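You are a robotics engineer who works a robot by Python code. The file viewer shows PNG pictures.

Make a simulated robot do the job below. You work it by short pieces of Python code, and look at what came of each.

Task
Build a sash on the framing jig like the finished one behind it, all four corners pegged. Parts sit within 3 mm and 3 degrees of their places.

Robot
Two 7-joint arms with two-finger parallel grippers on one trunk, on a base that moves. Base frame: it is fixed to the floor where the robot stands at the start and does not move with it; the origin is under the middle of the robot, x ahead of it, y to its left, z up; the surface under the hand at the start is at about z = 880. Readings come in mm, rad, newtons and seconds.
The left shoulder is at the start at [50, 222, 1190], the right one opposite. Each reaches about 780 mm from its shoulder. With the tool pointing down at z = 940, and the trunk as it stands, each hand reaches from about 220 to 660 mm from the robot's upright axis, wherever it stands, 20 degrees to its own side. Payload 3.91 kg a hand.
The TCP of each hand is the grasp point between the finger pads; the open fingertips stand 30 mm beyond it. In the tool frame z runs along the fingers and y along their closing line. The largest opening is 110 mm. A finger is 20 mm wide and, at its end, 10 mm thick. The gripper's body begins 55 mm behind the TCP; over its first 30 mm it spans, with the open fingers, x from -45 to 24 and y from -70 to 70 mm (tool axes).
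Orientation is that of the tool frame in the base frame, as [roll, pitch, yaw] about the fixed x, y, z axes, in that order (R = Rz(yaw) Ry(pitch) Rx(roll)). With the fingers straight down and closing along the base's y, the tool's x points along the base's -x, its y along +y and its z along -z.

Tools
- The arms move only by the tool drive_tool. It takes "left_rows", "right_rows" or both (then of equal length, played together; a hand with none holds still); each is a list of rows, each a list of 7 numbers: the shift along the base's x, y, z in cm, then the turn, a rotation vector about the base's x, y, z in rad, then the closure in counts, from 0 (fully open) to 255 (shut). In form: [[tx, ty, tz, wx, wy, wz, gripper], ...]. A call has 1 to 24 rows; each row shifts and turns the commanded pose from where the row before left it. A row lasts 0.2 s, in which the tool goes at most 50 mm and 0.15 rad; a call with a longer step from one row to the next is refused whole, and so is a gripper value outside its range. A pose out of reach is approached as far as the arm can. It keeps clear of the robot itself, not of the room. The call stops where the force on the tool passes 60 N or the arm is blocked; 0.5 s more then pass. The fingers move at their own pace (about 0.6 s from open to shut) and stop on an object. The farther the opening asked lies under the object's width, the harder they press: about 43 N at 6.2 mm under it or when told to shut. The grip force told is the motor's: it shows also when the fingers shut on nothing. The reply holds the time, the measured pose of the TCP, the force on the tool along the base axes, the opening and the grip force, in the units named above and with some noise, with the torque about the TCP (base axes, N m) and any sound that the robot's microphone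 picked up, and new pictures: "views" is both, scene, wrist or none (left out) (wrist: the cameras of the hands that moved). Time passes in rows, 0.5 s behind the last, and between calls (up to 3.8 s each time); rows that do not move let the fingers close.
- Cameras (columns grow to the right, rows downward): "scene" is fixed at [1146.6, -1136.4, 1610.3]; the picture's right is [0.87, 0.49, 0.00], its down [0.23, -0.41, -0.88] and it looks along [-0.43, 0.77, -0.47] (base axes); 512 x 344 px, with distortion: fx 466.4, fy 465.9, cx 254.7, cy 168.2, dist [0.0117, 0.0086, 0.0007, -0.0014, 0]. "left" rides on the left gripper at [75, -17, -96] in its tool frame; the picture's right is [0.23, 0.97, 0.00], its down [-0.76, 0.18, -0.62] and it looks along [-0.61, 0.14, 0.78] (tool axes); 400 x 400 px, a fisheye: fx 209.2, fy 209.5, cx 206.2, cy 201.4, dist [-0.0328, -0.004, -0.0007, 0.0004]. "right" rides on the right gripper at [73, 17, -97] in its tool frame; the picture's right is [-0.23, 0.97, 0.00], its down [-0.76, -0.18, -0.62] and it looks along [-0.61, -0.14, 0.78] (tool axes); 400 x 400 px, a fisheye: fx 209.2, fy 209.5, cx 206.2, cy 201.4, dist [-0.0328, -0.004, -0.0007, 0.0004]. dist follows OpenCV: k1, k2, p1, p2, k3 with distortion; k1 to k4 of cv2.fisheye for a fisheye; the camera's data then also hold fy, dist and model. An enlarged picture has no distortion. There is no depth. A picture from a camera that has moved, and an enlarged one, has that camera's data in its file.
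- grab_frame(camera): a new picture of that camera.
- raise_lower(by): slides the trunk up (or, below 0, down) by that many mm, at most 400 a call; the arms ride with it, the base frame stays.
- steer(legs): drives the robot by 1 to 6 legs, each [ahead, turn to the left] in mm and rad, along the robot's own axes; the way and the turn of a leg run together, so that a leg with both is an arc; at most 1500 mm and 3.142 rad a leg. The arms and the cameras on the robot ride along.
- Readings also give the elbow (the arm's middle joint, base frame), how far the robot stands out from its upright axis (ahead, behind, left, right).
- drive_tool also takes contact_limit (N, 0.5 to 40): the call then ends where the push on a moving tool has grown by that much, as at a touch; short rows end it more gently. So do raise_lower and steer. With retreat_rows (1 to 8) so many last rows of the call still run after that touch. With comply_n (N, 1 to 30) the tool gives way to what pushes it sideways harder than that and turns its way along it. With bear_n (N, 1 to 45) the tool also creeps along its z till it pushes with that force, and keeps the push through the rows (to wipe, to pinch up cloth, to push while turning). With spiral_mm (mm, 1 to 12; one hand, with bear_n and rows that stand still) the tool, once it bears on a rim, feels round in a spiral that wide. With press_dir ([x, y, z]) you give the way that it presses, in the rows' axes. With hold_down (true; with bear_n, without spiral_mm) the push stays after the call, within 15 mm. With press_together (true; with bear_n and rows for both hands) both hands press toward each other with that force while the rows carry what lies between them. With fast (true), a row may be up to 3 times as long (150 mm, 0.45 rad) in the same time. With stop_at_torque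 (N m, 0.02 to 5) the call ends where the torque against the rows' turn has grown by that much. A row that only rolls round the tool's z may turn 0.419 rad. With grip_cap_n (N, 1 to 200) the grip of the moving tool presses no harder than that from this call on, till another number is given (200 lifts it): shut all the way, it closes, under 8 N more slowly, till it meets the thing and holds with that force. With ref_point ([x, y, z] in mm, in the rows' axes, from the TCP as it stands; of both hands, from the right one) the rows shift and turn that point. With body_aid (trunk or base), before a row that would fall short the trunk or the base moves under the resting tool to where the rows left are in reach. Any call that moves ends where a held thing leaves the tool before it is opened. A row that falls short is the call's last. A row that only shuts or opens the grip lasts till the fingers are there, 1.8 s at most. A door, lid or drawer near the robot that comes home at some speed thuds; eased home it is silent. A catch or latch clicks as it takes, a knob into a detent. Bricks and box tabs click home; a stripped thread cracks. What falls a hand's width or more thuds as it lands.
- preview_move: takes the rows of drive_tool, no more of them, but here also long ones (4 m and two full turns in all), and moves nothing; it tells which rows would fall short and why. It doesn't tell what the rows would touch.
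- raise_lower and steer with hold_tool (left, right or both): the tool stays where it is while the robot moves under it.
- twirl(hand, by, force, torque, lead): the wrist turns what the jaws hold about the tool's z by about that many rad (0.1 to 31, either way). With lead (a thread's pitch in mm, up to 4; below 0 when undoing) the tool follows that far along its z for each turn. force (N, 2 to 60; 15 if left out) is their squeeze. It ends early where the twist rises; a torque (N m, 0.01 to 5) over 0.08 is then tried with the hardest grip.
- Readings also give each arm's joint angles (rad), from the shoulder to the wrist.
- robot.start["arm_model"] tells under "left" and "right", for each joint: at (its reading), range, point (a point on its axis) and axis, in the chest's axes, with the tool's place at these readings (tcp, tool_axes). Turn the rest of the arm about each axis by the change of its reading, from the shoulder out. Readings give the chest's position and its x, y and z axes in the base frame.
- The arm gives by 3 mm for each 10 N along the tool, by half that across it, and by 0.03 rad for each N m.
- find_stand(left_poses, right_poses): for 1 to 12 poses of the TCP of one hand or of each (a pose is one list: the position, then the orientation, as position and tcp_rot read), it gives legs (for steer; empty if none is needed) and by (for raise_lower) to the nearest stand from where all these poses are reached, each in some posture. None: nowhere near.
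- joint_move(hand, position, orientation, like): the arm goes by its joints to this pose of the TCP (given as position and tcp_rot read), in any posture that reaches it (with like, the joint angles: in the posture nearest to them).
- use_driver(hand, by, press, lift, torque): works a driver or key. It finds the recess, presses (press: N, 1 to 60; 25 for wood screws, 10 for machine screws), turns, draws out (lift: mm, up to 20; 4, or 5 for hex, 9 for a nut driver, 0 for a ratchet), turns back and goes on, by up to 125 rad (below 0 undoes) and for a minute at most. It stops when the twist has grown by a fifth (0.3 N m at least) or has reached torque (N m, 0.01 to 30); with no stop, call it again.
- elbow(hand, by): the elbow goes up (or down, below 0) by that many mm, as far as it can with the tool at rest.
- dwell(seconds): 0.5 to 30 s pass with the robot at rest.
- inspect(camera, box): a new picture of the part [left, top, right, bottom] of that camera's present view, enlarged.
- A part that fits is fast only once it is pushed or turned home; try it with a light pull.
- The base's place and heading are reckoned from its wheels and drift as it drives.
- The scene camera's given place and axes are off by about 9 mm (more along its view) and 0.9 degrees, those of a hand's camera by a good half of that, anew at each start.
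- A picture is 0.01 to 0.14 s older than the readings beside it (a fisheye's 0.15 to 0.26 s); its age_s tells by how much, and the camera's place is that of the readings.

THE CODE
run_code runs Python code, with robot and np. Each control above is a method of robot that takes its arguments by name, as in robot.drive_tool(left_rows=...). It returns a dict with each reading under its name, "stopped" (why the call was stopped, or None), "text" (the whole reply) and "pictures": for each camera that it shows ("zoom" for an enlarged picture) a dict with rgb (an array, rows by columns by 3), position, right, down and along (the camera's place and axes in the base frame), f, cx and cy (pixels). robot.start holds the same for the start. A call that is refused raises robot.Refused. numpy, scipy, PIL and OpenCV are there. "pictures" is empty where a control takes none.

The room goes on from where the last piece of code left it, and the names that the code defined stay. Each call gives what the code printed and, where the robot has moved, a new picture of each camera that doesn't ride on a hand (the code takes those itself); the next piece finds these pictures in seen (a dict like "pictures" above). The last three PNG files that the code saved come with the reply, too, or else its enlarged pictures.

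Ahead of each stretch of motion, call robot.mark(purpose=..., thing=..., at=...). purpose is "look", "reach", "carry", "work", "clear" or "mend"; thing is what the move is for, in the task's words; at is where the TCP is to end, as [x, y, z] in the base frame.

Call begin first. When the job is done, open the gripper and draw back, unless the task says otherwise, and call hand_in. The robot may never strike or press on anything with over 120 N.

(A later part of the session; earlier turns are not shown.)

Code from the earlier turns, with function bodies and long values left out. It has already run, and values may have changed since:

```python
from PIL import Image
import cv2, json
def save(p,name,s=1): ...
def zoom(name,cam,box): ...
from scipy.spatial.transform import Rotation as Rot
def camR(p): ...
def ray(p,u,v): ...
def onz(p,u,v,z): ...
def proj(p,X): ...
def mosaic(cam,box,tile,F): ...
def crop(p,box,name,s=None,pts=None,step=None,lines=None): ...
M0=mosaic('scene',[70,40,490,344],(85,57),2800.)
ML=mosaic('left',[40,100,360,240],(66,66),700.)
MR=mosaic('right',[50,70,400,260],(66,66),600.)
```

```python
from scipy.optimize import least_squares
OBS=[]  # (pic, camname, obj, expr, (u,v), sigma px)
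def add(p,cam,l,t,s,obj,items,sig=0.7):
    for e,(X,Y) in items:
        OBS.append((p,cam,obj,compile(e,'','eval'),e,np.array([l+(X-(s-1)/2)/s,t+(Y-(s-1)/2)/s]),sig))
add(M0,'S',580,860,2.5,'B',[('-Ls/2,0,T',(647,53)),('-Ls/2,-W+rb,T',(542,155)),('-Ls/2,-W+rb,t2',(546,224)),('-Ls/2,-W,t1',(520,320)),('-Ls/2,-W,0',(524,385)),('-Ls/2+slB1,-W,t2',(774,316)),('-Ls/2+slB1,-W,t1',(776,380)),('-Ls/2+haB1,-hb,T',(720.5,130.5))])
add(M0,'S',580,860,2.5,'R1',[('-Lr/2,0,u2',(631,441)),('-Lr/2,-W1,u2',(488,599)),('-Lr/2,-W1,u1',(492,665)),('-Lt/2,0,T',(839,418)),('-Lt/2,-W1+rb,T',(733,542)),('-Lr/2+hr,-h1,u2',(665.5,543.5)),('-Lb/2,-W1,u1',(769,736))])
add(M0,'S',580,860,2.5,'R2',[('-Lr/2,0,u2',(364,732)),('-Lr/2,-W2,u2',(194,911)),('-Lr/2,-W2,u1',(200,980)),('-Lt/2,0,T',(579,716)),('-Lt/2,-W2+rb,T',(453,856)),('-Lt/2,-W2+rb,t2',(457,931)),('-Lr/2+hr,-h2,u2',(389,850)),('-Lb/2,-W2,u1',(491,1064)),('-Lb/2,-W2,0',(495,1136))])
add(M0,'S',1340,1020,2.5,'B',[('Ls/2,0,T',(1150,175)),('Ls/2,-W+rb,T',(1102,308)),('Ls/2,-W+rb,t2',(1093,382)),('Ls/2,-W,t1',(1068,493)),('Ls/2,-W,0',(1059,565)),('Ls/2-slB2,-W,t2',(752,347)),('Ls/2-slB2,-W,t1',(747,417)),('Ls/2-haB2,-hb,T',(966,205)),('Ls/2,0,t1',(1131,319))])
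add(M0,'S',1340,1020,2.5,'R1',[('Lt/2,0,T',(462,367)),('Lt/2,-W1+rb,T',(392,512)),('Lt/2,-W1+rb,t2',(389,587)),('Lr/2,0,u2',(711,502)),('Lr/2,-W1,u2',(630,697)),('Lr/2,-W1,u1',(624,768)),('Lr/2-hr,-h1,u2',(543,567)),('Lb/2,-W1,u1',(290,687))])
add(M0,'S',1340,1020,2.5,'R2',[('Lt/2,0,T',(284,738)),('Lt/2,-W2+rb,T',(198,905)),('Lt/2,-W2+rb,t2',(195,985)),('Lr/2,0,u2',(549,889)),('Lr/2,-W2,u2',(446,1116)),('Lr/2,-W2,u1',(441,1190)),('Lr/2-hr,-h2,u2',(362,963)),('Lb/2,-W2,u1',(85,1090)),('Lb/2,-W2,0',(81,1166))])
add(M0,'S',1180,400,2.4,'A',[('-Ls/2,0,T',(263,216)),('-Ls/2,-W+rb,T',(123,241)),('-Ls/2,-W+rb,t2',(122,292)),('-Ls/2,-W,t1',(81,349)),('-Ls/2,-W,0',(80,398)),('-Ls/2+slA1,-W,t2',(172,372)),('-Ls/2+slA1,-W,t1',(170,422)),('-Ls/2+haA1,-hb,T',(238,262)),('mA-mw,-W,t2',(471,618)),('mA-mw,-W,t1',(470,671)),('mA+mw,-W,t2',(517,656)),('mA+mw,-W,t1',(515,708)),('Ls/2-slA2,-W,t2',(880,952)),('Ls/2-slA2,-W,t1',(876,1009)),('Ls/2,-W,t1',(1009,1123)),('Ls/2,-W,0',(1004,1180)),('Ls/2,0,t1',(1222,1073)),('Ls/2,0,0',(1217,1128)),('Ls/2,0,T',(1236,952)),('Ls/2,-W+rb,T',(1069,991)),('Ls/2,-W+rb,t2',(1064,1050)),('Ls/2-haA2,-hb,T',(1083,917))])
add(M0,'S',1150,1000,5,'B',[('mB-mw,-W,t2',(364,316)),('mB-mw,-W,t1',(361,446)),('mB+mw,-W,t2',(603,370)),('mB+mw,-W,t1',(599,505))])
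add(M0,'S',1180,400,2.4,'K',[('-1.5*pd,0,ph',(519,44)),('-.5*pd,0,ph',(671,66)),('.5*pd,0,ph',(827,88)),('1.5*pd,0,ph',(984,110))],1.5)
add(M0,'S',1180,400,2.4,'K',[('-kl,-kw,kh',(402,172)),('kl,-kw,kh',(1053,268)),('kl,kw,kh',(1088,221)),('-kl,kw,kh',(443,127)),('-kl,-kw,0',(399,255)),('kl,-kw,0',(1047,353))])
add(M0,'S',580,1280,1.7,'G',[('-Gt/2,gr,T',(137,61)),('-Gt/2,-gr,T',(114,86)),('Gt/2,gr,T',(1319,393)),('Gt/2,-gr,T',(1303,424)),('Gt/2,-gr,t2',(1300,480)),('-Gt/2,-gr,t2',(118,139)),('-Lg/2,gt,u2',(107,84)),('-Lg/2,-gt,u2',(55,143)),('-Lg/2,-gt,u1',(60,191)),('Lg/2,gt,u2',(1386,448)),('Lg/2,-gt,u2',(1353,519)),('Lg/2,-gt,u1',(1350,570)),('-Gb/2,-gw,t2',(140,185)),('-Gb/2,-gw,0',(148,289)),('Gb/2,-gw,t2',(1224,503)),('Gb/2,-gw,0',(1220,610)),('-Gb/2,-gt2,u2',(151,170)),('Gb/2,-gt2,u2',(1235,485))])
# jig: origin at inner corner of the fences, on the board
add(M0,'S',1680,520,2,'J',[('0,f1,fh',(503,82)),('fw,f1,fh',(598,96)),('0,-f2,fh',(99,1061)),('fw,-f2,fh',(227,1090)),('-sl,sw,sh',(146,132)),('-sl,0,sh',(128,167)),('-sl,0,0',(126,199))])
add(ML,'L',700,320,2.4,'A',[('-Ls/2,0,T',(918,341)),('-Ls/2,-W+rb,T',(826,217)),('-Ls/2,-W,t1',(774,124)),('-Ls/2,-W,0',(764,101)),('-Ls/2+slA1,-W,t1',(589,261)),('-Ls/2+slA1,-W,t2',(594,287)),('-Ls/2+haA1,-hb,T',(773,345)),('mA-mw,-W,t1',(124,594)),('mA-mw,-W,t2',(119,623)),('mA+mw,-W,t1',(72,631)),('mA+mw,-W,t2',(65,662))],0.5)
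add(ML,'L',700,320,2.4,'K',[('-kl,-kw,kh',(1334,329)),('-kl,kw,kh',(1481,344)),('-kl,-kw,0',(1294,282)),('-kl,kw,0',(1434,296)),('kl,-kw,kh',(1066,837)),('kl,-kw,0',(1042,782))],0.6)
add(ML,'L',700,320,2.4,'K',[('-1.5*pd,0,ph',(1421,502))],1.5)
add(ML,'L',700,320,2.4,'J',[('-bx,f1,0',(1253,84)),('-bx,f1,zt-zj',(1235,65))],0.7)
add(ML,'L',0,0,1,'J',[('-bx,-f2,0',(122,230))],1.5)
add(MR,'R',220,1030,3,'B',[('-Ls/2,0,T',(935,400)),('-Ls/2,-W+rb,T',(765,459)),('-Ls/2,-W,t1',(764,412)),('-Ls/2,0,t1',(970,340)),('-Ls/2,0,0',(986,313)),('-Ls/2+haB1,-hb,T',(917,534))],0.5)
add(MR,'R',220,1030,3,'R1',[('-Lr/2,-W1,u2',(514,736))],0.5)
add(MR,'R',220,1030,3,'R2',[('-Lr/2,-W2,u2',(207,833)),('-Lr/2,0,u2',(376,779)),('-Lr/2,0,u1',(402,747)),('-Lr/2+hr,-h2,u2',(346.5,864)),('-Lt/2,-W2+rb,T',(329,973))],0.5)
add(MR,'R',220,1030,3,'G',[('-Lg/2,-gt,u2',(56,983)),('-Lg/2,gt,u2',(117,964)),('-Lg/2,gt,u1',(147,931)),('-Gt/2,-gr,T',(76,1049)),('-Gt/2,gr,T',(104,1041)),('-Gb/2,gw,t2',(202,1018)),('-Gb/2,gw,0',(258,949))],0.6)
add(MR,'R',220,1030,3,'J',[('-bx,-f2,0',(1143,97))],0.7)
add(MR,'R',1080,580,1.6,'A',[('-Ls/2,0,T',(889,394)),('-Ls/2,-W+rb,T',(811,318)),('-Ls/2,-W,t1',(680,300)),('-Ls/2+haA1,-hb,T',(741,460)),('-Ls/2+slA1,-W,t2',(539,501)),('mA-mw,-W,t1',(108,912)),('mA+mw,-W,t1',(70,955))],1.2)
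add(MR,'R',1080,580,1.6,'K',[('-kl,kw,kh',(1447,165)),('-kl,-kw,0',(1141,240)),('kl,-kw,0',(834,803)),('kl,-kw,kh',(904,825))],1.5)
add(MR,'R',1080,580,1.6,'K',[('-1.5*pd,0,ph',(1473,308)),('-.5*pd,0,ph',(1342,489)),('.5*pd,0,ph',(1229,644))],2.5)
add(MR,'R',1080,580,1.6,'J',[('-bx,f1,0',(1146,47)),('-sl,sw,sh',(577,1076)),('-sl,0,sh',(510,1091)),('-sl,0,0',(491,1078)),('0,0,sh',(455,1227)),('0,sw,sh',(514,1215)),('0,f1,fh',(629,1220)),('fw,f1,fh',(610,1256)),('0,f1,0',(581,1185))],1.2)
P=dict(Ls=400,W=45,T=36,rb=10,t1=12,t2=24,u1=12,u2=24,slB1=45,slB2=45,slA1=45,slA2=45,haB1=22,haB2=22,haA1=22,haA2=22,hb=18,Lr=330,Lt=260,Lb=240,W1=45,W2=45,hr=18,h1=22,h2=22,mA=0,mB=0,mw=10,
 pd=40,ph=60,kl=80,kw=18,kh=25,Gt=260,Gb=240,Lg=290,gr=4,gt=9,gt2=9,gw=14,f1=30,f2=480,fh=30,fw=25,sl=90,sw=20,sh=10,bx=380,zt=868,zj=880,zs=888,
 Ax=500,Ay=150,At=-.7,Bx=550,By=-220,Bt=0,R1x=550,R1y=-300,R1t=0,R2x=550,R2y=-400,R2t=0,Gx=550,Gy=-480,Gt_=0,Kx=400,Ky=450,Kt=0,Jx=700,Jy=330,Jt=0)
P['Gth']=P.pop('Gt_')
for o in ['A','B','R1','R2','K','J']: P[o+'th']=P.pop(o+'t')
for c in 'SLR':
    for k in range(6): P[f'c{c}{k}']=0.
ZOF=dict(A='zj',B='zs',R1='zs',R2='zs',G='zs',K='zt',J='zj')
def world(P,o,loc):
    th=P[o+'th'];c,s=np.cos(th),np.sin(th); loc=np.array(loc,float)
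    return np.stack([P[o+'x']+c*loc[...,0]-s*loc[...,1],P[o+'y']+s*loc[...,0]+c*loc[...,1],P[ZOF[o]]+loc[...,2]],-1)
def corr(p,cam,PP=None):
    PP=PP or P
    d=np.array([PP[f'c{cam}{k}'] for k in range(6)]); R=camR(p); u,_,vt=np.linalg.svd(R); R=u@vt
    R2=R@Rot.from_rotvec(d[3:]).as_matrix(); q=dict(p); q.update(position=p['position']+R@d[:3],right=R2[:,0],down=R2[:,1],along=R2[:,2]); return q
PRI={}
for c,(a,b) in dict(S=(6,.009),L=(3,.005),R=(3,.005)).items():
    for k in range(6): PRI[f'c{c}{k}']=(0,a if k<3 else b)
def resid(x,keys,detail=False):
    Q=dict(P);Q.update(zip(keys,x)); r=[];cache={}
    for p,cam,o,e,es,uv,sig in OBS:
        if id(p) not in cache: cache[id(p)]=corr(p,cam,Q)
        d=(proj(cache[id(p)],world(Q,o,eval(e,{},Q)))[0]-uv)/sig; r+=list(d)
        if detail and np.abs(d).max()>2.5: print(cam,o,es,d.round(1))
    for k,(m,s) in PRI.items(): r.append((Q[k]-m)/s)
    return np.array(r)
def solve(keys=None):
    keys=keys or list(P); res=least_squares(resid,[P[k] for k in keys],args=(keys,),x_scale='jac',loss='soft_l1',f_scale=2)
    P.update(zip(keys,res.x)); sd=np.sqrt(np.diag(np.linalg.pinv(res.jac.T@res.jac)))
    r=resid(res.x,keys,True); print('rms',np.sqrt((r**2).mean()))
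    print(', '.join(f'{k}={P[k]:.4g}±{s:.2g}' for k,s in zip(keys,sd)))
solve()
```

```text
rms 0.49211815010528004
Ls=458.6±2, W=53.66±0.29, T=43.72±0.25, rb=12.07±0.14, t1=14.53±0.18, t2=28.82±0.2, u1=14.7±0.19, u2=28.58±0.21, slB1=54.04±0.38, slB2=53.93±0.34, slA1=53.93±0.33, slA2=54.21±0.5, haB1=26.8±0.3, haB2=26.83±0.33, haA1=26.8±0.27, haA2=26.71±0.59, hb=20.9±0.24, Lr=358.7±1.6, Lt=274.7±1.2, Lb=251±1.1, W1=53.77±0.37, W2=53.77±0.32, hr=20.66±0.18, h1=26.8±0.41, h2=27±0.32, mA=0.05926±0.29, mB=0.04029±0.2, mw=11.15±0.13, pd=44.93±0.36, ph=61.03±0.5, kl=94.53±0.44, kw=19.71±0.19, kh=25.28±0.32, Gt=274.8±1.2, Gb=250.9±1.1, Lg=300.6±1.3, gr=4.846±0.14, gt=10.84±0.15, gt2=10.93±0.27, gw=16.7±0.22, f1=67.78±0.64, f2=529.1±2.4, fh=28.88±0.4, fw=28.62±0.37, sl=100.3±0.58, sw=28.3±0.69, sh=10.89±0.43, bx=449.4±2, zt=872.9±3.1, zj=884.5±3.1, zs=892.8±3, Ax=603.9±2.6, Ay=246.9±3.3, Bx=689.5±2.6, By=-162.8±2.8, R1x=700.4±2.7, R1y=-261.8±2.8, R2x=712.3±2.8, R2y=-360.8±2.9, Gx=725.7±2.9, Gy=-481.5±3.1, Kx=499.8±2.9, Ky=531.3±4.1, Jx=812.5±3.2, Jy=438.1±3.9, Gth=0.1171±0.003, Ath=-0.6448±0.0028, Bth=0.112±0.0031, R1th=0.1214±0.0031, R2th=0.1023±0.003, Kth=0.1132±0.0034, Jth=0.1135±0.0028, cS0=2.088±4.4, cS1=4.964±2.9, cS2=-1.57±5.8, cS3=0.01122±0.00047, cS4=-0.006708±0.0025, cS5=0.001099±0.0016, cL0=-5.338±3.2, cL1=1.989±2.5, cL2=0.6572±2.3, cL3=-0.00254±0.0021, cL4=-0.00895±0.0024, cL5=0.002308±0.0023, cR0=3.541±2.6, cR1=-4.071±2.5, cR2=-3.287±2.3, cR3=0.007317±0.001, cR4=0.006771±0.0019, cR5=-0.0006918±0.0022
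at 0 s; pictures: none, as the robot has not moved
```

```python
PRI['Ls']=(460,.3);PRI['Lr']=(360,.3)
solve()
MB=mosaic('scene',[40,0,260,300],(110,74),2100.)
crop(MB,[0,0,MB['rgb'].shape[1],MB['rgb'].shape[0]],'a.png',s=1)
def J2B(x,y,z=0): return world(P,'J',[x,y,z])
def B2J(X):
    X=np.array(X,float);th=P['Jth'];c,s=np.cos(th),np.sin(th);d=X-np.array([P['Jx'],P['Jy'],P['zj']]); return np.stack([c*d[...,0]+s*d[...,1],-s*d[...,0]+c*d[...,1],d[...,2]],-1)
Mc=corr(M0,'S')
for uv in [(70,1657),(1298,441),(2270,583)]: print(B2J(onz(Mc,*uv,P['zt'])))
print(B2J(onz(corr(ML,'L'),1470,345,P['zt'])))
print(B2J([0,0,0]))
def rotd(yaw): return [np.pi,0,np.pi+yaw]
th=P['Jth']
lp=[list(J2B(-21,-27,70))+rotd(th),list(J2B(-300,128,40))+rotd(th)]
rp=[list(J2B(-190,-904,40))+rotd(th),list(J2B(-21,-433,70))+rotd(th),list(J2B(-200,-230,40))+rotd(th)]
for a,b in [(lp,None),(None,rp),(lp,rp)]:
    kw={}
    if a: kw['left_poses']=a
    if b: kw['right_poses']=b
    print(robot.find_stand(**kw)['text'])
```

```text
rms 0.4929544736477021
Ls=460.1±0.26, W=53.83±0.18, T=43.86±0.15, rb=12.1±0.13, t1=14.58±0.16, t2=28.92±0.15, u1=14.74±0.18, u2=28.67±0.17, slB1=54.2±0.29, slB2=54.09±0.25, slA1=54.1±0.23, slA2=54.39±0.44, haB1=26.87±0.28, haB2=26.9±0.31, haA1=26.88±0.24, haA2=26.8±0.58, hb=20.96±0.23, Lr=359.9±0.23, Lt=275.6±0.25, Lb=251.8±0.29, W1=53.93±0.29, W2=53.94±0.23, hr=20.75±0.16, h1=26.88±0.4, h2=27.09±0.3, mA=0.04031±0.29, mB=0.04176±0.2, mw=11.19±0.12, pd=45.07±0.3, ph=61.22±0.43, kl=94.82±0.17, kw=19.77±0.17, kh=25.36±0.3, Gt=275.7±0.29, Gb=251.7±0.29, Lg=301.6±0.29, gr=4.862±0.14, gt=10.87±0.14, gt2=10.97±0.27, gw=16.76±0.2, f1=67.99±0.57, f2=530.7±0.89, fh=28.94±0.39, fw=28.71±0.35, sl=100.6±0.38, sw=28.4±0.68, sh=10.91±0.43, bx=450.8±0.48, zt=871.5±2.4, zj=883.1±2.4, zs=891.4±2.4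, Ax=604.5±2.5, Ay=248±2.7, Bx=690.3±2.4, By=-162.9±2.7, R1x=701.3±2.5, R1y=-262.2±2.8, R2x=713.2±2.5, R2y=-361.5±2.8, Gx=726.6±2.7, Gy=-482.6±2.8, Kx=500.1±2.9, Ky=533.3±2.8, Jx=813.8±2.8, Jy=439.8±2.9, Gth=0.117±0.003, Ath=-0.6449±0.0029, Bth=0.1119±0.0031, R1th=0.1212±0.0031, R2th=0.1021±0.003, Kth=0.1131±0.0034, Jth=0.1135±0.0028, cS0=2.526±4.4, cS1=5.957±2.5, cS2=-5.443±2.7, cS3=0.01118±0.00047, cS4=-0.006718±0.0025, cS5=0.001193±0.0016, cL0=-4.214±2.7, cL1=1.7±2.5, cL2=0.6413±2.3, cL3=-0.002478±0.0021, cL4=-0.008906±0.0024, cL5=0.002344±0.0023, cR0=3.792±2.6, cR1=-4.493±2.5, cR2=-3.381±2.3, cR3=0.007332±0.001, cR4=0.006714±0.0019, cR5=-0.0006089±0.0022
[ -468.87398488 -1080.51910778   -11.68043139]
[-467.96910157  213.83522382  -11.68043139]
[198.40481104 212.51169573 -11.68043139]
[-468.69223254  216.72913856  -11.68043139]
[-858.34180664 -344.82545576 -883.13712278]
legs: [[0.0, 0.588], [270.4, 0.0], [0.0, -1.112]]
by: -200.0
legs: [[0.0, -0.321], [237.2, 0.0], [0.0, 1.368]]
by: -200.0
legs: None
by: None
at 0 s; pictures: scene, a.png
```

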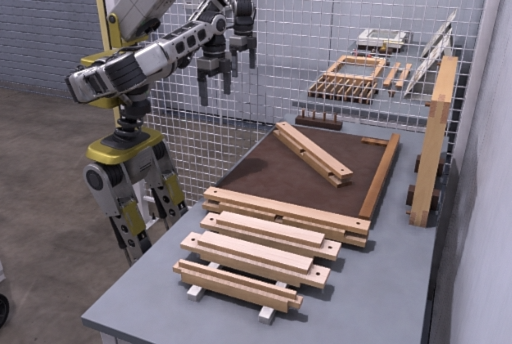

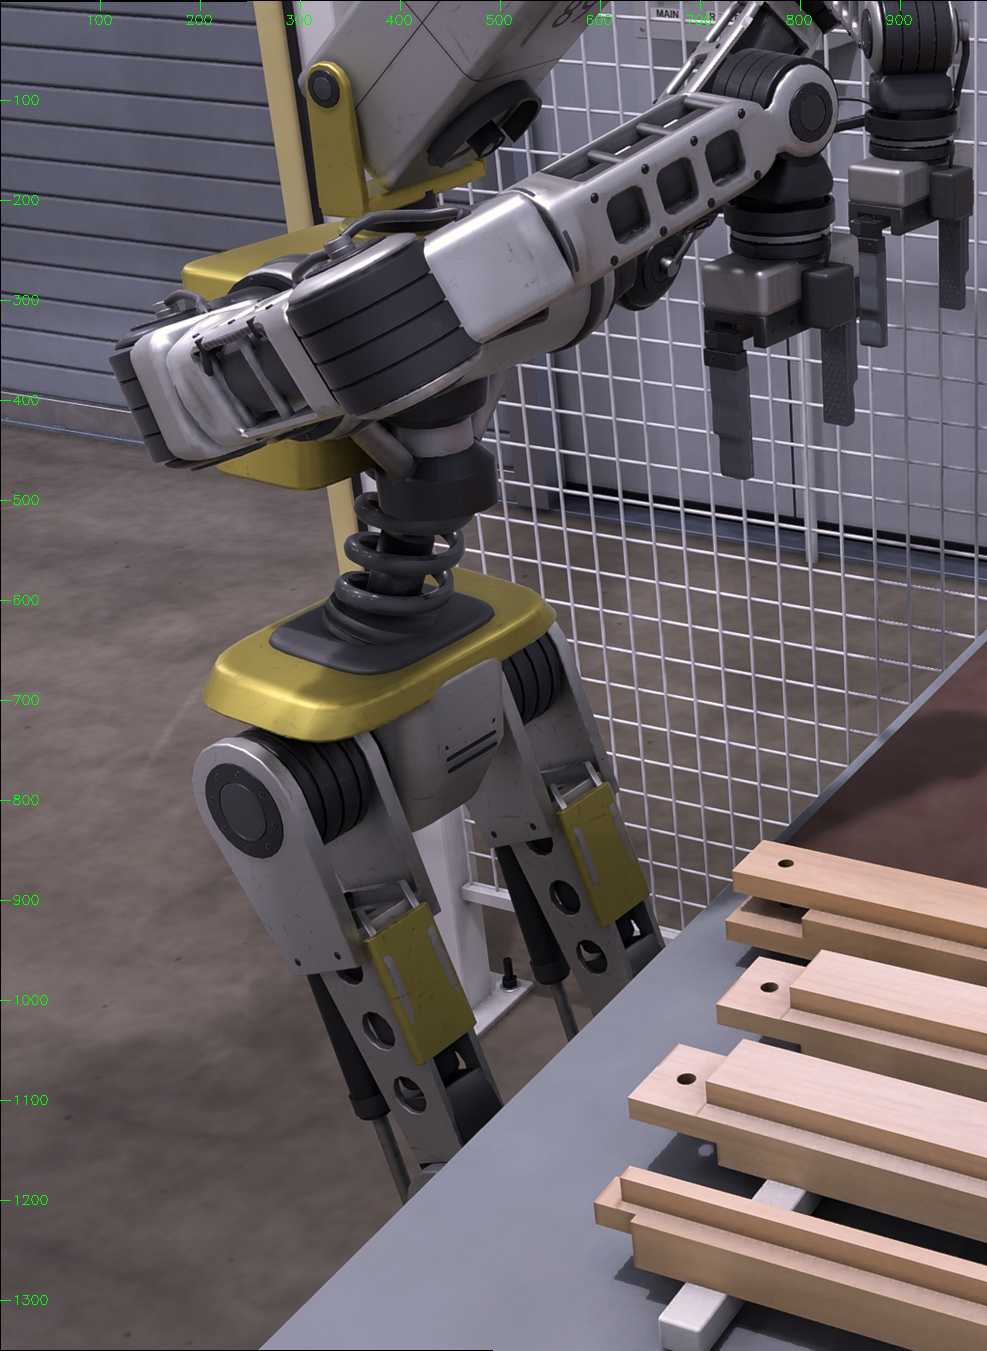

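```python
MBc=corr(MB,'S'); MLc=corr(ML,'L'); MRc=corr(MR,'R')
def onplane(p,u,v,n,d0):
    o,d=ray(p,u,v); n=np.array(n,float); return o+d*(d0-o@n)/(d@n)
for z in [780,800,820,840,860]:
    print(z,proj(MBc,[0,0,z]).round(),[onz(MBc,*uv,z-25).round() for uv in [(203,700),(325,742),(556,615)]])
print('hip joint',onplane(MBc,243,803,[1,0,0],0))
print('feet',B2J(onz(MLc,1057,185,40)),B2J(onz(MLc,268,85,40)),B2J(onz(MRc,1102,770,40)),B2J(onz(MRc,455,1015,40)))
print('fence',B2J(onz(MLc,1215,50,100)),B2J(onz(MLc,1160,210,100)),B2J(onz(MRc,1255,700,100)))
print('table underside', B2J(onplane(Mc,80,1705,[np.cos(th),np.sin(th),0],J2B(-468,0,0)@[np.cos(th),np.sin(th),0])))
p=zoom('a','left',[90,0,240,110])
p=zoom('b','right',[130,0,260,100])
# finished sash
for uv in [(1680+697/2,520+1177/2),(1680+897/2,520+1219/2)]: print(B2J(onz(Mc,*uv,P['zt'])))
y0=B2J(onz(Mc,1680+697/2,520+1177/2,P['zt']))[1]
n=np.array([-np.sin(th),np.cos(th),0])
for uv in [(1680+666/2,520+1030/2),(1680+700/2,520+1013/2),(1680+695/2,520+1056/2),(2127,385)]: print(B2J(onplane(Mc,*uv,n,J2B(0,y0+27,0)@n)))
```

```text
780 [[445. 769.]] [array([-324.,   29.,  755.]), array([-163.,   22.,  755.]), array([-163.,  341.,  755.])]
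800 [[442. 748.]] [array([-290.,    2.,  775.]), array([-133.,   -6.,  775.]), array([-132.,  307.,  775.])]
820 [[439. 727.]] [array([-255.,  -26.,  795.]), array([-102.,  -33.,  795.]), array([-101.,  272.,  795.])]
840 [[436. 705.]] [array([-220.,  -53.,  815.]), array([-71., -60., 815.]), array([-71., 237., 815.])]
860 [[433. 683.]] [array([-186.,  -81.,  835.]), array([-40., -88., 835.]), array([-40., 202., 835.])]
hip joint [   0.         -209.900997    848.56907335]
feet [-400.79254874  170.07939399 -843.13712278] [ -400.75873789 -1011.61760671  -843.13712278] [-401.05089895  157.84945024 -843.13712278] [ -432.60820914 -1018.13111785  -843.13712278]
fence [-590.60154497  319.54337247 -783.13712278] [-393.89779706  319.61108311 -783.13712278] [-416.22495887  334.20548639 -783.13712278]
table underside [ -468.         -1081.84773815   -33.29888896]
[ 127.48906476 -462.56756635  -11.68043139]
[ 171.32139338 -462.3396825   -11.68043139]
[ 114.35333303 -435.56756635    8.92582356]
[ 121.07843052 -435.56756635   15.29224629]
[ 121.64481198 -435.56756635    3.56726081]
[ 114.71809508 -435.56756635  327.55659141]
at 0 s; pictures: a.png, b.png
```

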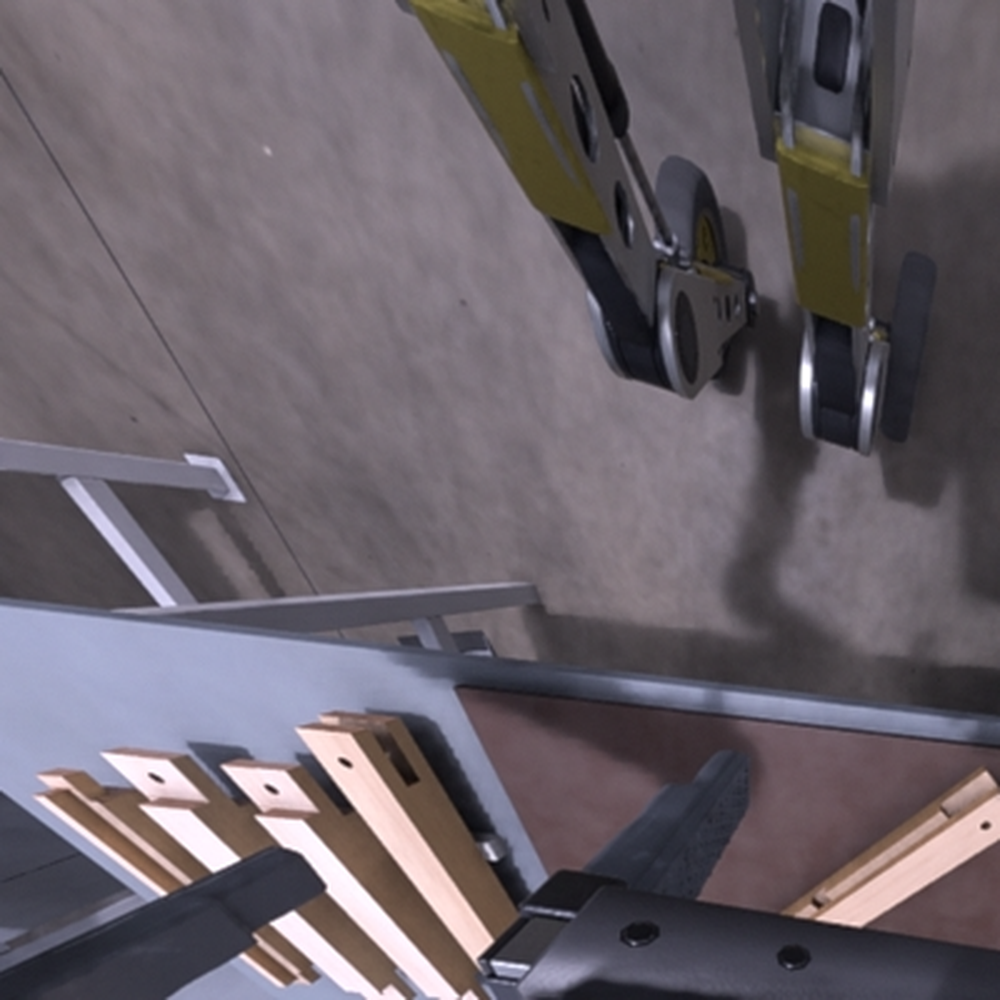

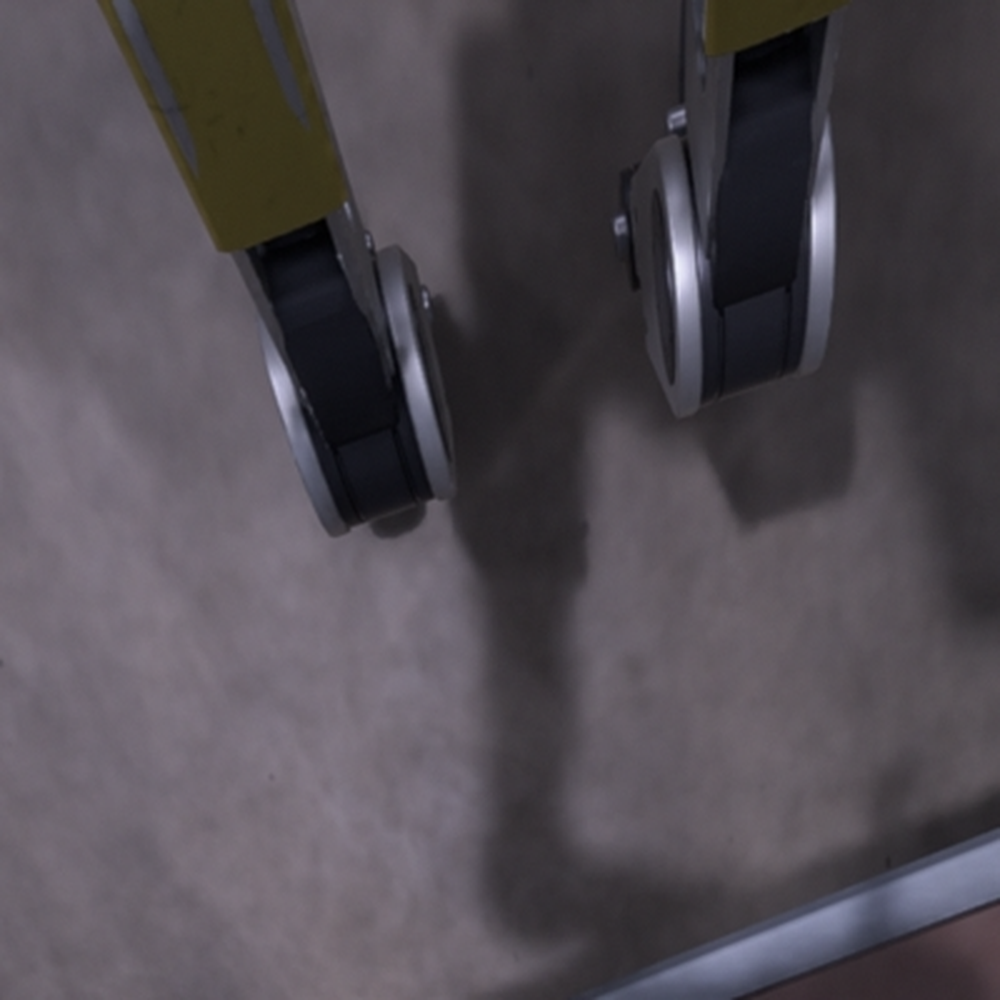

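```python
from scipy.ndimage import map_coordinates, gaussian_filter
# Q: all parameters; world = jig frame (origin: inner corner of fences on the board)
Q={k:P[k] for k in 'Ls W T rb t1 t2 u1 u2 hb Lr Lt Lb hr mw pd ph kl kw kh Gt Gb Lg gr gt gw f1 f2 fh fw sl sw sh bx'.split()}
Q.update(slot=54.2,ha=26.9,h1=27.,hrad=5.2,zt=P['zt']-P['zj'])
for o in ['A','B','R1','R2','G','K']:
    c=B2J(world(P,o,[0,0,0])); Q.update({o+'x':c[0],o+'y':c[1],o+'z':c[2],o+'th':P[o+'th']-P['Jth'],o+'ro':0.,o+'pi':0.})
Q.update({'J'+k:0. for k in ['x','y','z','th','ro','pi']})
for c in 'SLR':
    for k in range(6): Q[f'c{c}{k}']=P[f'c{c}{k}']
for s in ['S','0']: Q.update({f's{s}x':P['Jx'],f's{s}y':P['Jy'],f's{s}z':P['zj'],f's{s}th':P['Jth'],f's{s}ro':0.,f's{s}pi':0.})
def boxes(o,Q):
    q=type('q',(),Q)
    if o in('A','B'):
        h=q.Ls/2
        return np.array([[[-h,-q.W,0],[h,0,q.t1]],[[-h,-q.W+q.rb,q.t2],[h,0,q.T]],[[-h+q.slot,-q.W,q.t1],[-q.mw,0,q.t2]],[[q.mw,-q.W,q.t1],[h-q.slot,0,q.t2]],[[-q.mw,-q.W+27,q.t1],[q.mw,0,q.t2]]])
    if o[0]=='R':
        return np.array([[[-q.Lb/2,-q.W,0],[q.Lb/2,0,q.u1]],[[-q.Lr/2,-q.W,q.u1],[q.Lr/2,0,q.u2]],[[-q.Lt/2,-q.W+q.rb,q.u2],[q.Lt/2,0,q.T]]])
    if o=='G':
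        return np.array([[[-q.Gb/2,-q.gw,0],[q.Gb/2,q.gw,q.u2]],[[-q.Lg/2,-q.gt,q.u1],[q.Lg/2,q.gt,q.u2]],[[-q.Gt/2,-q.gr,q.u2],[q.Gt/2,q.gr,q.T]]])
    if o=='K': return np.array([[[-q.kl,-q.kw,0],[q.kl,q.kw,q.kh]]])
    if o=='J': return np.array([[[-q.bx,-q.f2,q.zt],[q.fw,q.f1,0]],[[0,-q.f2,0],[q.fw,q.f1,q.fh]],[[-q.sl,0,0],[0,q.sw,q.sh]]])
def holes(o,Q):
    if o in('A','B'): return np.array([[s*(Q['Ls']/2-Q['ha']),-Q['hb'],Q['T']] for s in(-1,1)])
    if o[0]=='R': return np.array([[s*(Q['Lr']/2-Q['hr']),-Q['h1'],Q['u2']] for s in(-1,1)])
    return np.zeros((0,3))
def RE(ro,pi,th): return Rot.from_euler('xyz',[ro,pi,th]).as_matrix()
def pose(o,Q): return RE(Q[o+'ro'],Q[o+'pi'],Q[o+'th']),np.array([Q[o+'x'],Q[o+'y'],Q[o+'z']])
def kind(o): return o.split('_')[0]
def W_(o,loc,Q_=None):
    R,t=pose(o,Q_ or Q); return np.array(loc,float)@R.T+t
def camJ(p,Q):
    c=p['cam'];d=np.array([Q[f'c{c}{k}'] for k in range(6)]); R=camR(p); u,_,vt=np.linalg.svd(R); R=u@vt
    pos=p['position']+R@d[:3]; R=R@Rot.from_rotvec(d[3:]).as_matrix()
    Rs,ts=pose('s'+p['stand'],Q); R=Rs.T@R; pos=Rs.T@(pos-ts)
    n=p.get('name')
    if n and f'e{n}0' in Q:
        e=np.array([Q[f'e{n}{k}'] for k in range(6)]); pos=pos+e[:3]; R=Rot.from_rotvec(e[3:]).as_matrix()@R
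    return dict(position=pos,right=R[:,0],down=R[:,1],along=R[:,2],f=p['f'],cx=p['cx'],cy=p['cy'])
def inside(B,X,e=0): return ((X[:,None]>B[None,:,0]-e)&(X[:,None]<B[None,:,1]+e)).all(2).any(1)
def samples(o):
    B=boxes(o,Q); I=[];F=[];D=[]
    for i,b in enumerate(B):
        for ax in range(3):
            a1,a2=[k for k in range(3) if k!=ax]; L=b[1,ax]-b[0,ax]
            n=int(max(3,min(L/2.5,12+L/10))); m=min(1.5,L/4)
            for s1 in(0,1):
                for s2 in(0,1):
                    f=np.zeros((n,3)); f[:,ax]=np.linspace(m/L,1-m/L,n); f[:,a1]=s1; f[:,a2]=s2
                    X=b[0]+f*(b[1]-b[0]); cnt=0
                    for d1 in(-.4,.4):
                        for d2 in(-.4,.4):
                            Y=X.copy();Y[:,a1]+=d1;Y[:,a2]+=d2; cnt=cnt+inside(B,Y)
                    k=(cnt==1)|(cnt==3)
                    I+=[i]*k.sum();F+=list(f[k]);D+=[np.eye(3)[ax]]*k.sum()
    for j in range(len(holes(o,Q))):
        for a in np.arange(20)*np.pi/10: I.append(-1-j);F.append([np.cos(a),np.sin(a),0]);D.append([-np.sin(a),np.cos(a),0])
    return np.array(I),np.array(F),np.array(D)
def spts(o,I,F,Q):
    B=boxes(o,Q); X=np.zeros((len(I),3)); k=I>=0
    X[k]=B[I[k],0]+F[k]*(B[I[k],1]-B[I[k],0])
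    if (~k).any(): X[~k]=holes(o,Q)[-1-I[~k]]+F[~k]*Q['hrad']
    return X
def visible(X,c,objs):
    ok=np.ones(len(X),bool)
    for o in objs:
        R,t=pose(o,Q); x=(X-t)@R; d=(c-t)@R-x; d[np.abs(d)<1e-9]=1e-9
        for b in boxes(kind(o),Q):
            t0=(b[0]+.15-x)/d;t1=(b[1]-.15-x)/d
            lo=np.minimum(t0,t1).max(1);hi=np.maximum(t0,t1).min(1)
            ok&=~((hi>lo)&(hi>0)&(lo<1))
    return ok
def match(p,objs,allobjs,Rg,thr=5):
    c=camJ(p,Q); out=[]
    if 'g' not in p: p['g']=gaussian_filter(p['rgb'].astype(np.float32),(0.8,0.8,0))
    g=p['g'];H,Wd=g.shape[:2]
    for o in objs:
        I,F,D=samples(kind(o)); R,t=pose(o,Q); X=spts(kind(o),I,F,Q)@R.T+t
        uv=proj(c,X); tg=proj(c,X+.1*D@R.T)-uv; tg/=np.linalg.norm(tg,axis=1)[:,None]+1e-12; n=np.c_[-tg[:,1],tg[:,0]]
        k=visible(X,c['position'],allobjs)&((X-c['position'])@c['along']>20)&(uv[:,0]>Rg+3)&(uv[:,0]<Wd-Rg-4)&(uv[:,1]>Rg+3)&(uv[:,1]<H-Rg-4)
        if 'mask' in p:
            kk=np.where(k)[0]; k[kk]=p['mask'][uv[kk,1].astype(int),uv[kk,0].astype(int)]
        if not k.any(): continue
        I,F,uv,tg,n=I[k],F[k],uv[k],tg[k],n[k]
        s=np.arange(-Rg-1,Rg+1.01,.5); pts=uv[:,None,None]+s[None,:,None,None]*n[:,None,None]+np.array([-1.5,0,1.5])[None,None,:,None]*tg[:,None,None]
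        pr=np.stack([map_coordinates(g[...,ch],[pts[...,1],pts[...,0]],order=1).mean(2) for ch in range(3)],-1)
        gr=np.linalg.norm(pr[:,2:]-pr[:,:-2],axis=2); ss=s[1:-1]
        pk=np.zeros_like(gr,bool); pk[:,1:-1]=(gr[:,1:-1]>=gr[:,:-2])&(gr[:,1:-1]>=gr[:,2:])
        sc=np.sqrt(gr)*pk*(gr>thr)*np.exp(-.5*(ss/(Rg*.7))**2); j=sc.argmax(1).clip(1,len(ss)-2); ar=np.arange(len(j))
        good=(sc[ar,j]>0)&(pr.max(2).min(1)>3)
        a,b,cc=gr[ar,j-1],gr[ar,j],gr[ar,j+1]; off=ss[j]+.5*(.5*(a-cc)/np.minimum(a-2*b+cc,-1e-6)).clip(-1,1)
        out.append(dict(p=p,o=o,I=I[good],F=F[good],n=n[good],uv=(uv+off[:,None]*n)[good]))
    return out
def eres(ms,Q):
    r=[];cache={}
    for m in ms:
        p=m['p']
        if id(p) not in cache: cache[id(p)]=camJ(p,Q)
        R,t=pose(m['o'],Q); X=spts(kind(m['o']),m['I'],m['F'],Q)@R.T+t
        r.append(((proj(cache[id(p)],X)-m['uv'])*m['n']).sum(1)/p.get('sig',1.) if len(X) else np.zeros(0))
    return r
def fit(views,keys,pri={},Rs=(6,3,2),quiet=False):
    # views: (pic, objs to match[, all objs present])
    for Rg in Rs:
        ms=[m for v in views for m in match(v[0],v[1],v[-1],Rg)]
        def f(x):
            q=dict(Q);q.update(zip(keys,x)); r=np.concatenate(eres(ms,q)); c=max(.5,Rg/5)
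            r=np.sign(r)*c*np.sqrt(np.log1p((r/c)**2))
            return np.r_[r,[(q[k]-m)/s for k,(m,s) in pri.items()]]
        res=least_squares(f,[Q[k] for k in keys],x_scale='jac',max_nfev=25); Q.update(zip(keys,res.x))
    sd=np.sqrt(np.diag(np.linalg.pinv(res.jac.T@res.jac)))
    if not quiet:
        print(' '.join(f"{m['p'].get('name','')}/{m['o']}:{len(r)}:{np.median(np.abs(r)):.2f}" for m,r in zip(ms,eres(ms,Q)) if len(r)))
        print(', '.join((f'{k}={Q[k]:.4f}±{s:.4f}' if (k[-2:] in('th','ro','pi') or (k[0] in'ce' and k[-1] in '345')) else f'{k}={Q[k]:.2f}±{s:.2f}') for k,s in zip(keys,sd)))
def show(p,objs,name,box=None,s=None,around=None,pad=60):
    c=camJ(p,Q); U=[]
    for o in objs:
        I,F,D=samples(kind(o)); X=W_(o,spts(kind(o),I,F,Q)); k=visible(X,c['position'],objs)&((X-c['position'])@c['along']>20); U+=list(proj(c,X[k]))
    if around is not None:
        u=proj(c,np.array(around,float)); box=np.r_[u.min(0)-pad,u.max(0)+pad]
    if box is None: box=[0,0,p['rgb'].shape[1],p['rgb'].shape[0]]
    l,t,r,b=[int(v) for v in box]; s=s or min(1400/(r-l),1100/(b-t))
    crop(p,box,name,s=s); im=np.array(Image.open(name))
    for u in U:
        if np.abs(u).max()<1e4: cv2.circle(im,(int(((u[0]-l)*s+(s-1)/2)*16),int(((u[1]-t)*s+(s-1)/2)*16)),20,(0,255,255),-1,cv2.LINE_AA,4)
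    Image.fromarray(im).save(name)
K3=lambda o:[o+'x',o+'y',o+'th']; K6=lambda o:[o+k for k in('x','y','z','th','ro','pi')]; CK=lambda c:[f'c{c}{k}' for k in range(6)]
M0.update(cam='S',stand='S',name='M0'); ML.update(cam='L',stand='0',name='ML'); MR.update(cam='R',stand='0',name='MR')
ALL=['A','B','R1','R2','G','K','J']
dims='W T rb t1 t2 u1 u2 hb Lr Lt Lb hr mw kl kw kh Gt Gb Lg gr gt gw f1 f2 fh fw sl sw sh bx slot ha h1 hrad zt'.split()
keys=dims+sum([K3(o) for o in ALL[:-1]],[])+['Bz','R1z','R2z','Gz','Kz']+CK('S')+CK('L')+CK('R')
import time;t0=time.time()
fit([(M0,ALL),(ML,ALL),(MR,ALL)],keys,Rs=(3,2)); print(time.time()-t0)
show(M0,ALL,'a.png',box=[550,380,2050,1700])
```

```text
M0/A:509:0.09 M0/B:470:0.08 M0/R1:371:0.10 M0/R2:411:0.14 M0/G:309:0.11 M0/K:159:0.08 M0/J:442:0.18 ML/A:315:0.12 ML/B:104:0.11 ML/R1:67:0.17 ML/K:107:0.07 ML/J:196:0.20 MR/A:314:0.15 MR/B:258:0.10 MR/R1:102:0.08 MR/R2:146:0.13 MR/G:139:0.12 MR/K:151:0.12 MR/J:427:0.13
W=54.16±0.06, T=44.02±0.06, rb=12.04±0.05, t1=14.55±0.08, t2=29.04±0.06, u1=14.82±0.10, u2=28.99±0.06, hb=21.08±0.10, Lr=359.65±0.10, Lt=275.56±0.11, Lb=251.62±0.19, hr=20.80±0.10, mw=11.13±0.09, kl=94.97±0.06, kw=19.96±0.07, kh=25.72±0.10, Gt=275.73±0.17, Gb=251.68±0.16, Lg=301.69±0.15, gr=5.03±0.05, gt=11.06±0.13, gw=17.07±0.08, f1=68.78±0.20, f2=530.53±0.29, fh=29.67±0.14, fw=29.00±0.08, sl=100.59±0.17, sw=29.38±0.22, sh=11.56±0.14, bx=450.25±0.11, slot=54.27±0.07, ha=27.06±0.09, h1=27.28±0.12, hrad=5.04±0.05, zt=-12.50±0.24, Ax=-229.02±0.10, Ay=-165.91±0.20, Ath=-0.7578±0.0003, Bx=-190.57±0.10, By=-583.67±0.26, Bth=-0.0001±0.0004, R1x=-190.88±0.11, R1y=-683.54±0.29, R1th=0.0086±0.0005, R2x=-190.32±0.12, R2y=-783.36±0.31, R2th=-0.0103±0.0005, Gx=-190.66±0.14, Gy=-905.41±0.34, Gth=0.0049±0.0005, Kx=-300.76±0.11, Ky=129.26±0.24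, Kth=-0.0004±0.0010, Bz=8.24±0.12, R1z=8.17±0.16, R2z=8.00±0.19, Gz=8.04±0.23, Kz=-11.70±0.14, cS0=2.78±0.38, cS1=5.75±0.37, cS2=-4.35±0.37, cS3=0.0112±0.0002, cS4=-0.0063±0.0002, cS5=0.0003±0.0002, cL0=-4.15±0.37, cL1=3.18±0.26, cL2=0.95±0.23, cL3=-0.0009±0.0006, cL4=-0.0074±0.0005, cL5=0.0015±0.0002, cR0=4.09±0.33, cR1=-4.83±0.20, cR2=-3.08±0.20, cR3=0.0059±0.0004, cR4=0.0081±0.0003, cR5=-0.0001±0.0002
6.677064418792725
at 0 s; pictures: a.png
```

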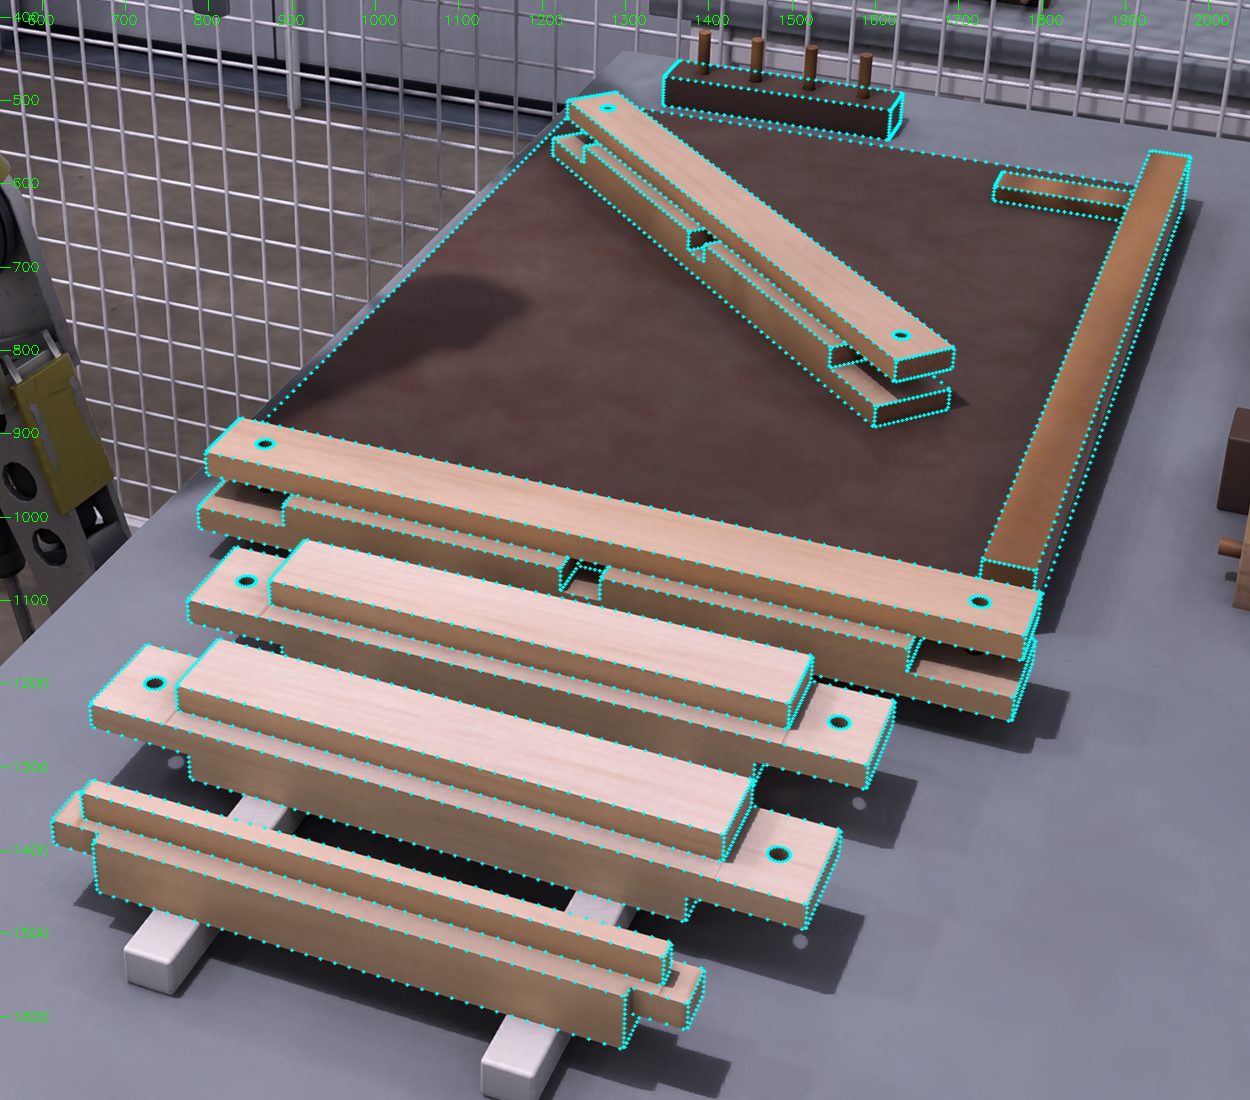

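```python
Q.update(W=54.05,T=44.,rb=12.,hb=21.,ha=27.,h1=27.)
def Rdown(phi,tilt=0.):
    # tool down, tool +x (camera side) toward direction phi; tilt about tool y
    c,s=np.cos(phi),np.sin(phi); R=np.array([[c,s,0],[s,-c,0],[0,0,-1.]])
    return R@Rot.from_rotvec([0,tilt,0]).as_matrix()
D=np.deg2rad
ST=robot.start
def hyp(hand,seq,stand,dz=0):
    x,y,h=stand; Rs=RE(0,0,h)
    p=np.array(ST[hand+'_position']);R=RE(*ST[hand+'_tcp_rot']);rows=[]
    for X,Rj in seq:
        p2=Rs.T@(np.array(X,float)-[x,y,0])+[0,0,P['zj']-dz];R2=Rs.T@Rj
        rows.append(list((p2-p)/10)+list(Rot.from_matrix(R2@R.T).as_rotvec())+[0]);p,R=p2,R2
    return robot.preview_move(**{hand+'_rows':rows})
seqR=[((-248,-186,61),Rdown(D(137))),((-21,-230,61),Rdown(D(90))),((-150,-480,140),Rdown(D(45))),((-190,-710,45),Rdown(0)),((-240,-400,120),Rdown(0)),((-245,-27,37),Rdown(0)),((-180,-27,37),Rdown(0)),((-190,-400,120),Rdown(0)),((-150,-905,45),Rdown(0)),((-140,-230,37),Rdown(0))]
seqR2=[((-150,-480,140),Rdown(D(60))),((-190,-810,45),Rdown(0)),((-230,-600,140),Rdown(D(90))),((-245,-433,37),Rdown(D(179))),((-180,-433,37),Rdown(D(179))),((-190,-520,140),Rdown(D(90))),((-190,-610,45),Rdown(0)),((-300,-420,140),Rdown(D(45))),((-395,-230,140),Rdown(D(90))),((-395,-230,37),Rdown(D(90))),((-333,-230,37),Rdown(D(90)))]
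for st,dz in [((-630,-300,.5),0),((-630,-290,.6),-60),((-650,-280,.7),-60)]:
    print(st,dz)
    for s in (seqR,seqR2):
        r=hyp('right',s,st,dz);print(r['text'])
print(r.keys())
```

```text
(-630, -300, 0.5) 0
every row is in reach
right hand would fall short: row 8, 9, 10, 11 (row 8: joint 4 at its end (1 is at the shoulder); short by 81.0 mm and 0.279 rad; another posture of the arm reaches the last pose; with body_aid the robot looks for a place from which the rows are in reach)
(-630, -290, 0.6) -60
every row is in reach
right hand would fall short: row 8, 9, 10, 11 (row 8: joint 4 at its end (1 is at the shoulder); short by 98.0 mm and 0.314 rad; another posture of the arm reaches the last pose; with body_aid the robot looks for a place from which the rows are in reach)
(-650, -280, 0.7) -60
every row is in reach
right hand would fall short: row 8, 9, 10, 11 (row 8: joint 4 at its end (1 is at the shoulder); short by 76.0 mm and 0.262 rad; another posture of the arm reaches the last pose; with body_aid the robot looks for a place from which the rows are in reach)
dict_keys(['stopped', 'text', 'right hand would fall short', 'pictures'])
at 0 s; pictures: scene
```

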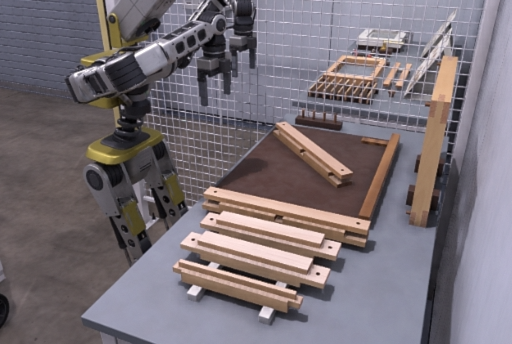

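```python
seqR2=[((-150,-480,140),Rdown(D(60))),((-190,-610,45),Rdown(0)),((-200,-400,140),Rdown(D(45))),((-290,-250,140),Rdown(D(80))),((-395,-230,140),Rdown(D(90))),((-395,-230,37),Rdown(D(90))),((-333,-230,37),Rdown(D(90)))]
for st,dz in [((-630,-300,.5),0),((-640,-300,.5),0),((-640,-300,.5),-40)]:
    print(st,dz)
    for s in (seqR,seqR2):
        r=hyp('right',s,st,dz);print(r['text'])
    for h in(-.4,-.55,-.7):
      for ph in (0,-90,-135):
        R_=Rdown(D(ph))
        seqL=[((-250,-50,200),Rdown(D(-100))),((-233,129,55),R_),((-21,-27,120),R_),((-21,-27,70),R_),((-21,-433,120),R_),((-21,-433,70),R_),((-339,-433,70),R_),((-200,-200,140),R_),((-250,50,140),R_),((-368,129,55),R_),((-339,-27,120),R_),((-339,-27,70),R_)]
        print(h,ph,hyp('left',seqL,(st[0],st[1],h),dz)['text'][:150])
```

```text
(-630, -300, 0.5) 0
every row is in reach
every row is in reach
-0.4 0 left hand would fall short: row 3, 4, 5, 6, 7, 8, 9, 10, 11, 12 (row 3: joint 5, 7 at its end (1 is at the shoulder); short by 90.0 mm and 0.0 rad; th
-0.4 -90 left hand would fall short: row 7, 8, 9, 11, 12 (row 7: joint 6, 7 at its end (1 is at the shoulder); short by 137.0 mm and 0.0 rad; the last pose is 
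-0.4 -135 left hand would fall short: row 7, 8, 11, 12 (row 7: the arm would meet the other arm; short by 129.0 mm and 0.0 rad; the last pose is in reach with t
-0.55 0 left hand would fall short: row 3, 4, 5, 6, 7, 8, 9, 10, 11, 12 (row 3: joint 5, 7 at its end (1 is at the shoulder); short by 46.0 mm and 0.017 rad; 
-0.55 -90 left hand would fall short: row 7, 8, 9, 11, 12 (row 7: joint 6, 7 at its end (1 is at the shoulder); short by 168.0 mm and 0.0 rad; the last pose is 
-0.55 -135 left hand would fall short: row 10, 11, 12 (row 10: joint 2 at its end (1 is at the shoulder); short by 94.0 mm and 0.0 rad; the last pose is in reach
-0.7 0 left hand would fall short: row 2, 3, 4, 5, 6, 7, 8, 9, 10, 11, 12 (row 2: joint 2 at its end (1 is at the shoulder); short by 108.0 mm and 0.82 rad; 
-0.7 -90 left hand would fall short: row 2, 7, 8, 9, 11, 12 (row 2: joint 2 at its end (1 is at the shoulder); short by 111.0 mm and 0.087 rad; the last pose i
-0.7 -135 left hand would fall short: row 2, 9, 10, 11, 12 (row 2: joint 2 at its end (1 is at the shoulder); short by 112.0 mm and 0.297 rad; the last pose is 
(-640, -300, 0.5) 0
every row is in reach
every row is in reach
-0.4 0 left hand would fall short: row 3, 4, 5, 6, 7, 8, 9, 10, 11, 12 (row 3: joint 5, 7 at its end (1 is at the shoulder); short by 91.0 mm and 0.0 rad; th
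-0.4 -90 left hand would fall short: row 7, 8, 9, 11, 12 (row 7: joint 6, 7 at its end (1 is at the shoulder); short by 126.0 mm and 0.0 rad; the last pose is 
-0.4 -135 left hand would fall short: row 7, 8, 11, 12 (row 7: the arm would meet the other arm; short by 119.0 mm and 0.0 rad; the last pose is in reach with t
-0.55 0 left hand would fall short: row 3, 4, 5, 6, 7, 8, 9, 10, 11, 12 (row 3: joint 5, 7 at its end (1 is at the shoulder); short by 53.0 mm and 0.0 rad; th
-0.55 -90 left hand would fall short: row 7, 8, 9, 11, 12 (row 7: joint 6, 7 at its end (1 is at the shoulder); short by 158.0 mm and 0.0 rad; the last pose is 
-0.55 -135 left hand would fall short: row 11, 12 (row 11: joint 2, 5 at its end (1 is at the shoulder); short by 119.0 mm and 0.0 rad; the last pose is in reach
-0.7 0 left hand would fall short: row 3, 4, 5, 6, 7, 8, 9, 10, 11, 12 (row 3: joint 5, 7 at its end (1 is at the shoulder); short by 11.0 mm and 0.0 rad; th
-0.7 -90 left hand would fall short: row 7, 8, 9, 11, 12 (row 7: joint 6, 7 at its end (1 is at the shoulder); short by 183.0 mm and 0.0 rad; the last pose is 
-0.7 -135 left hand would fall short: row 10, 11, 12 (row 10: joint 2, 6 at its end (1 is at the shoulder); short by 162.0 mm and 0.0 rad; the last pose is in r
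(-640, -300, 0.5) -40
every row is in reach
every row is in reach
-0.4 0 left hand would fall short: row 3, 4, 5, 6, 7, 8, 9, 10, 11, 12 (row 3: joint 2, 5, 7 at its end (1 is at the shoulder); short by 91.0 mm and 0.0 rad;
-0.4 -90 left hand would fall short: row 7, 8, 9, 11, 12 (row 7: joint 6, 7 at its end (1 is at the shoulder); short by 149.0 mm and 0.0 rad; the last pose is 
-0.4 -135 left hand would fall short: row 7, 8, 11, 12 (row 7: the arm would meet the other arm; short by 125.0 mm and 0.0 rad; the last pose is in reach with t
-0.55 0 left hand would fall short: row 3, 4, 5, 6, 7, 8, 9, 10, 11, 12 (row 3: joint 5, 7 at its end (1 is at the shoulder); short by 55.0 mm and 0.0 rad; th
-0.55 -90 left hand would fall short: row 7, 8, 9, 10, 11, 12 (row 7: joint 6, 7 at its end (1 is at the shoulder); short by 180.0 mm and 0.0 rad; the last pose
-0.55 -135 left hand would fall short: row 10, 11, 12 (row 10: joint 2, 6 at its end (1 is at the shoulder); short by 81.0 mm and 0.0 rad; the last pose is in re
-0.7 0 left hand would fall short: row 3, 4, 5, 6, 7, 8, 9, 10, 11, 12 (row 3: joint 5, 7 at its end (1 is at the shoulder); short by 11.0 mm and 0.0 rad; th
-0.7 -90 left hand would fall short: row 7, 8, 9, 10, 11, 12 (row 7: joint 6, 7 at its end (1 is at the shoulder); short by 205.0 mm and 0.0 rad; the last pose
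-0.7 -135 left hand would fall short: row 10, 11, 12 (row 10: joint 2, 6 at its end (1 is at the shoulder); short by 147.0 mm and 0.0 rad; the last pose is in r
at 0 s; pictures: scene
```

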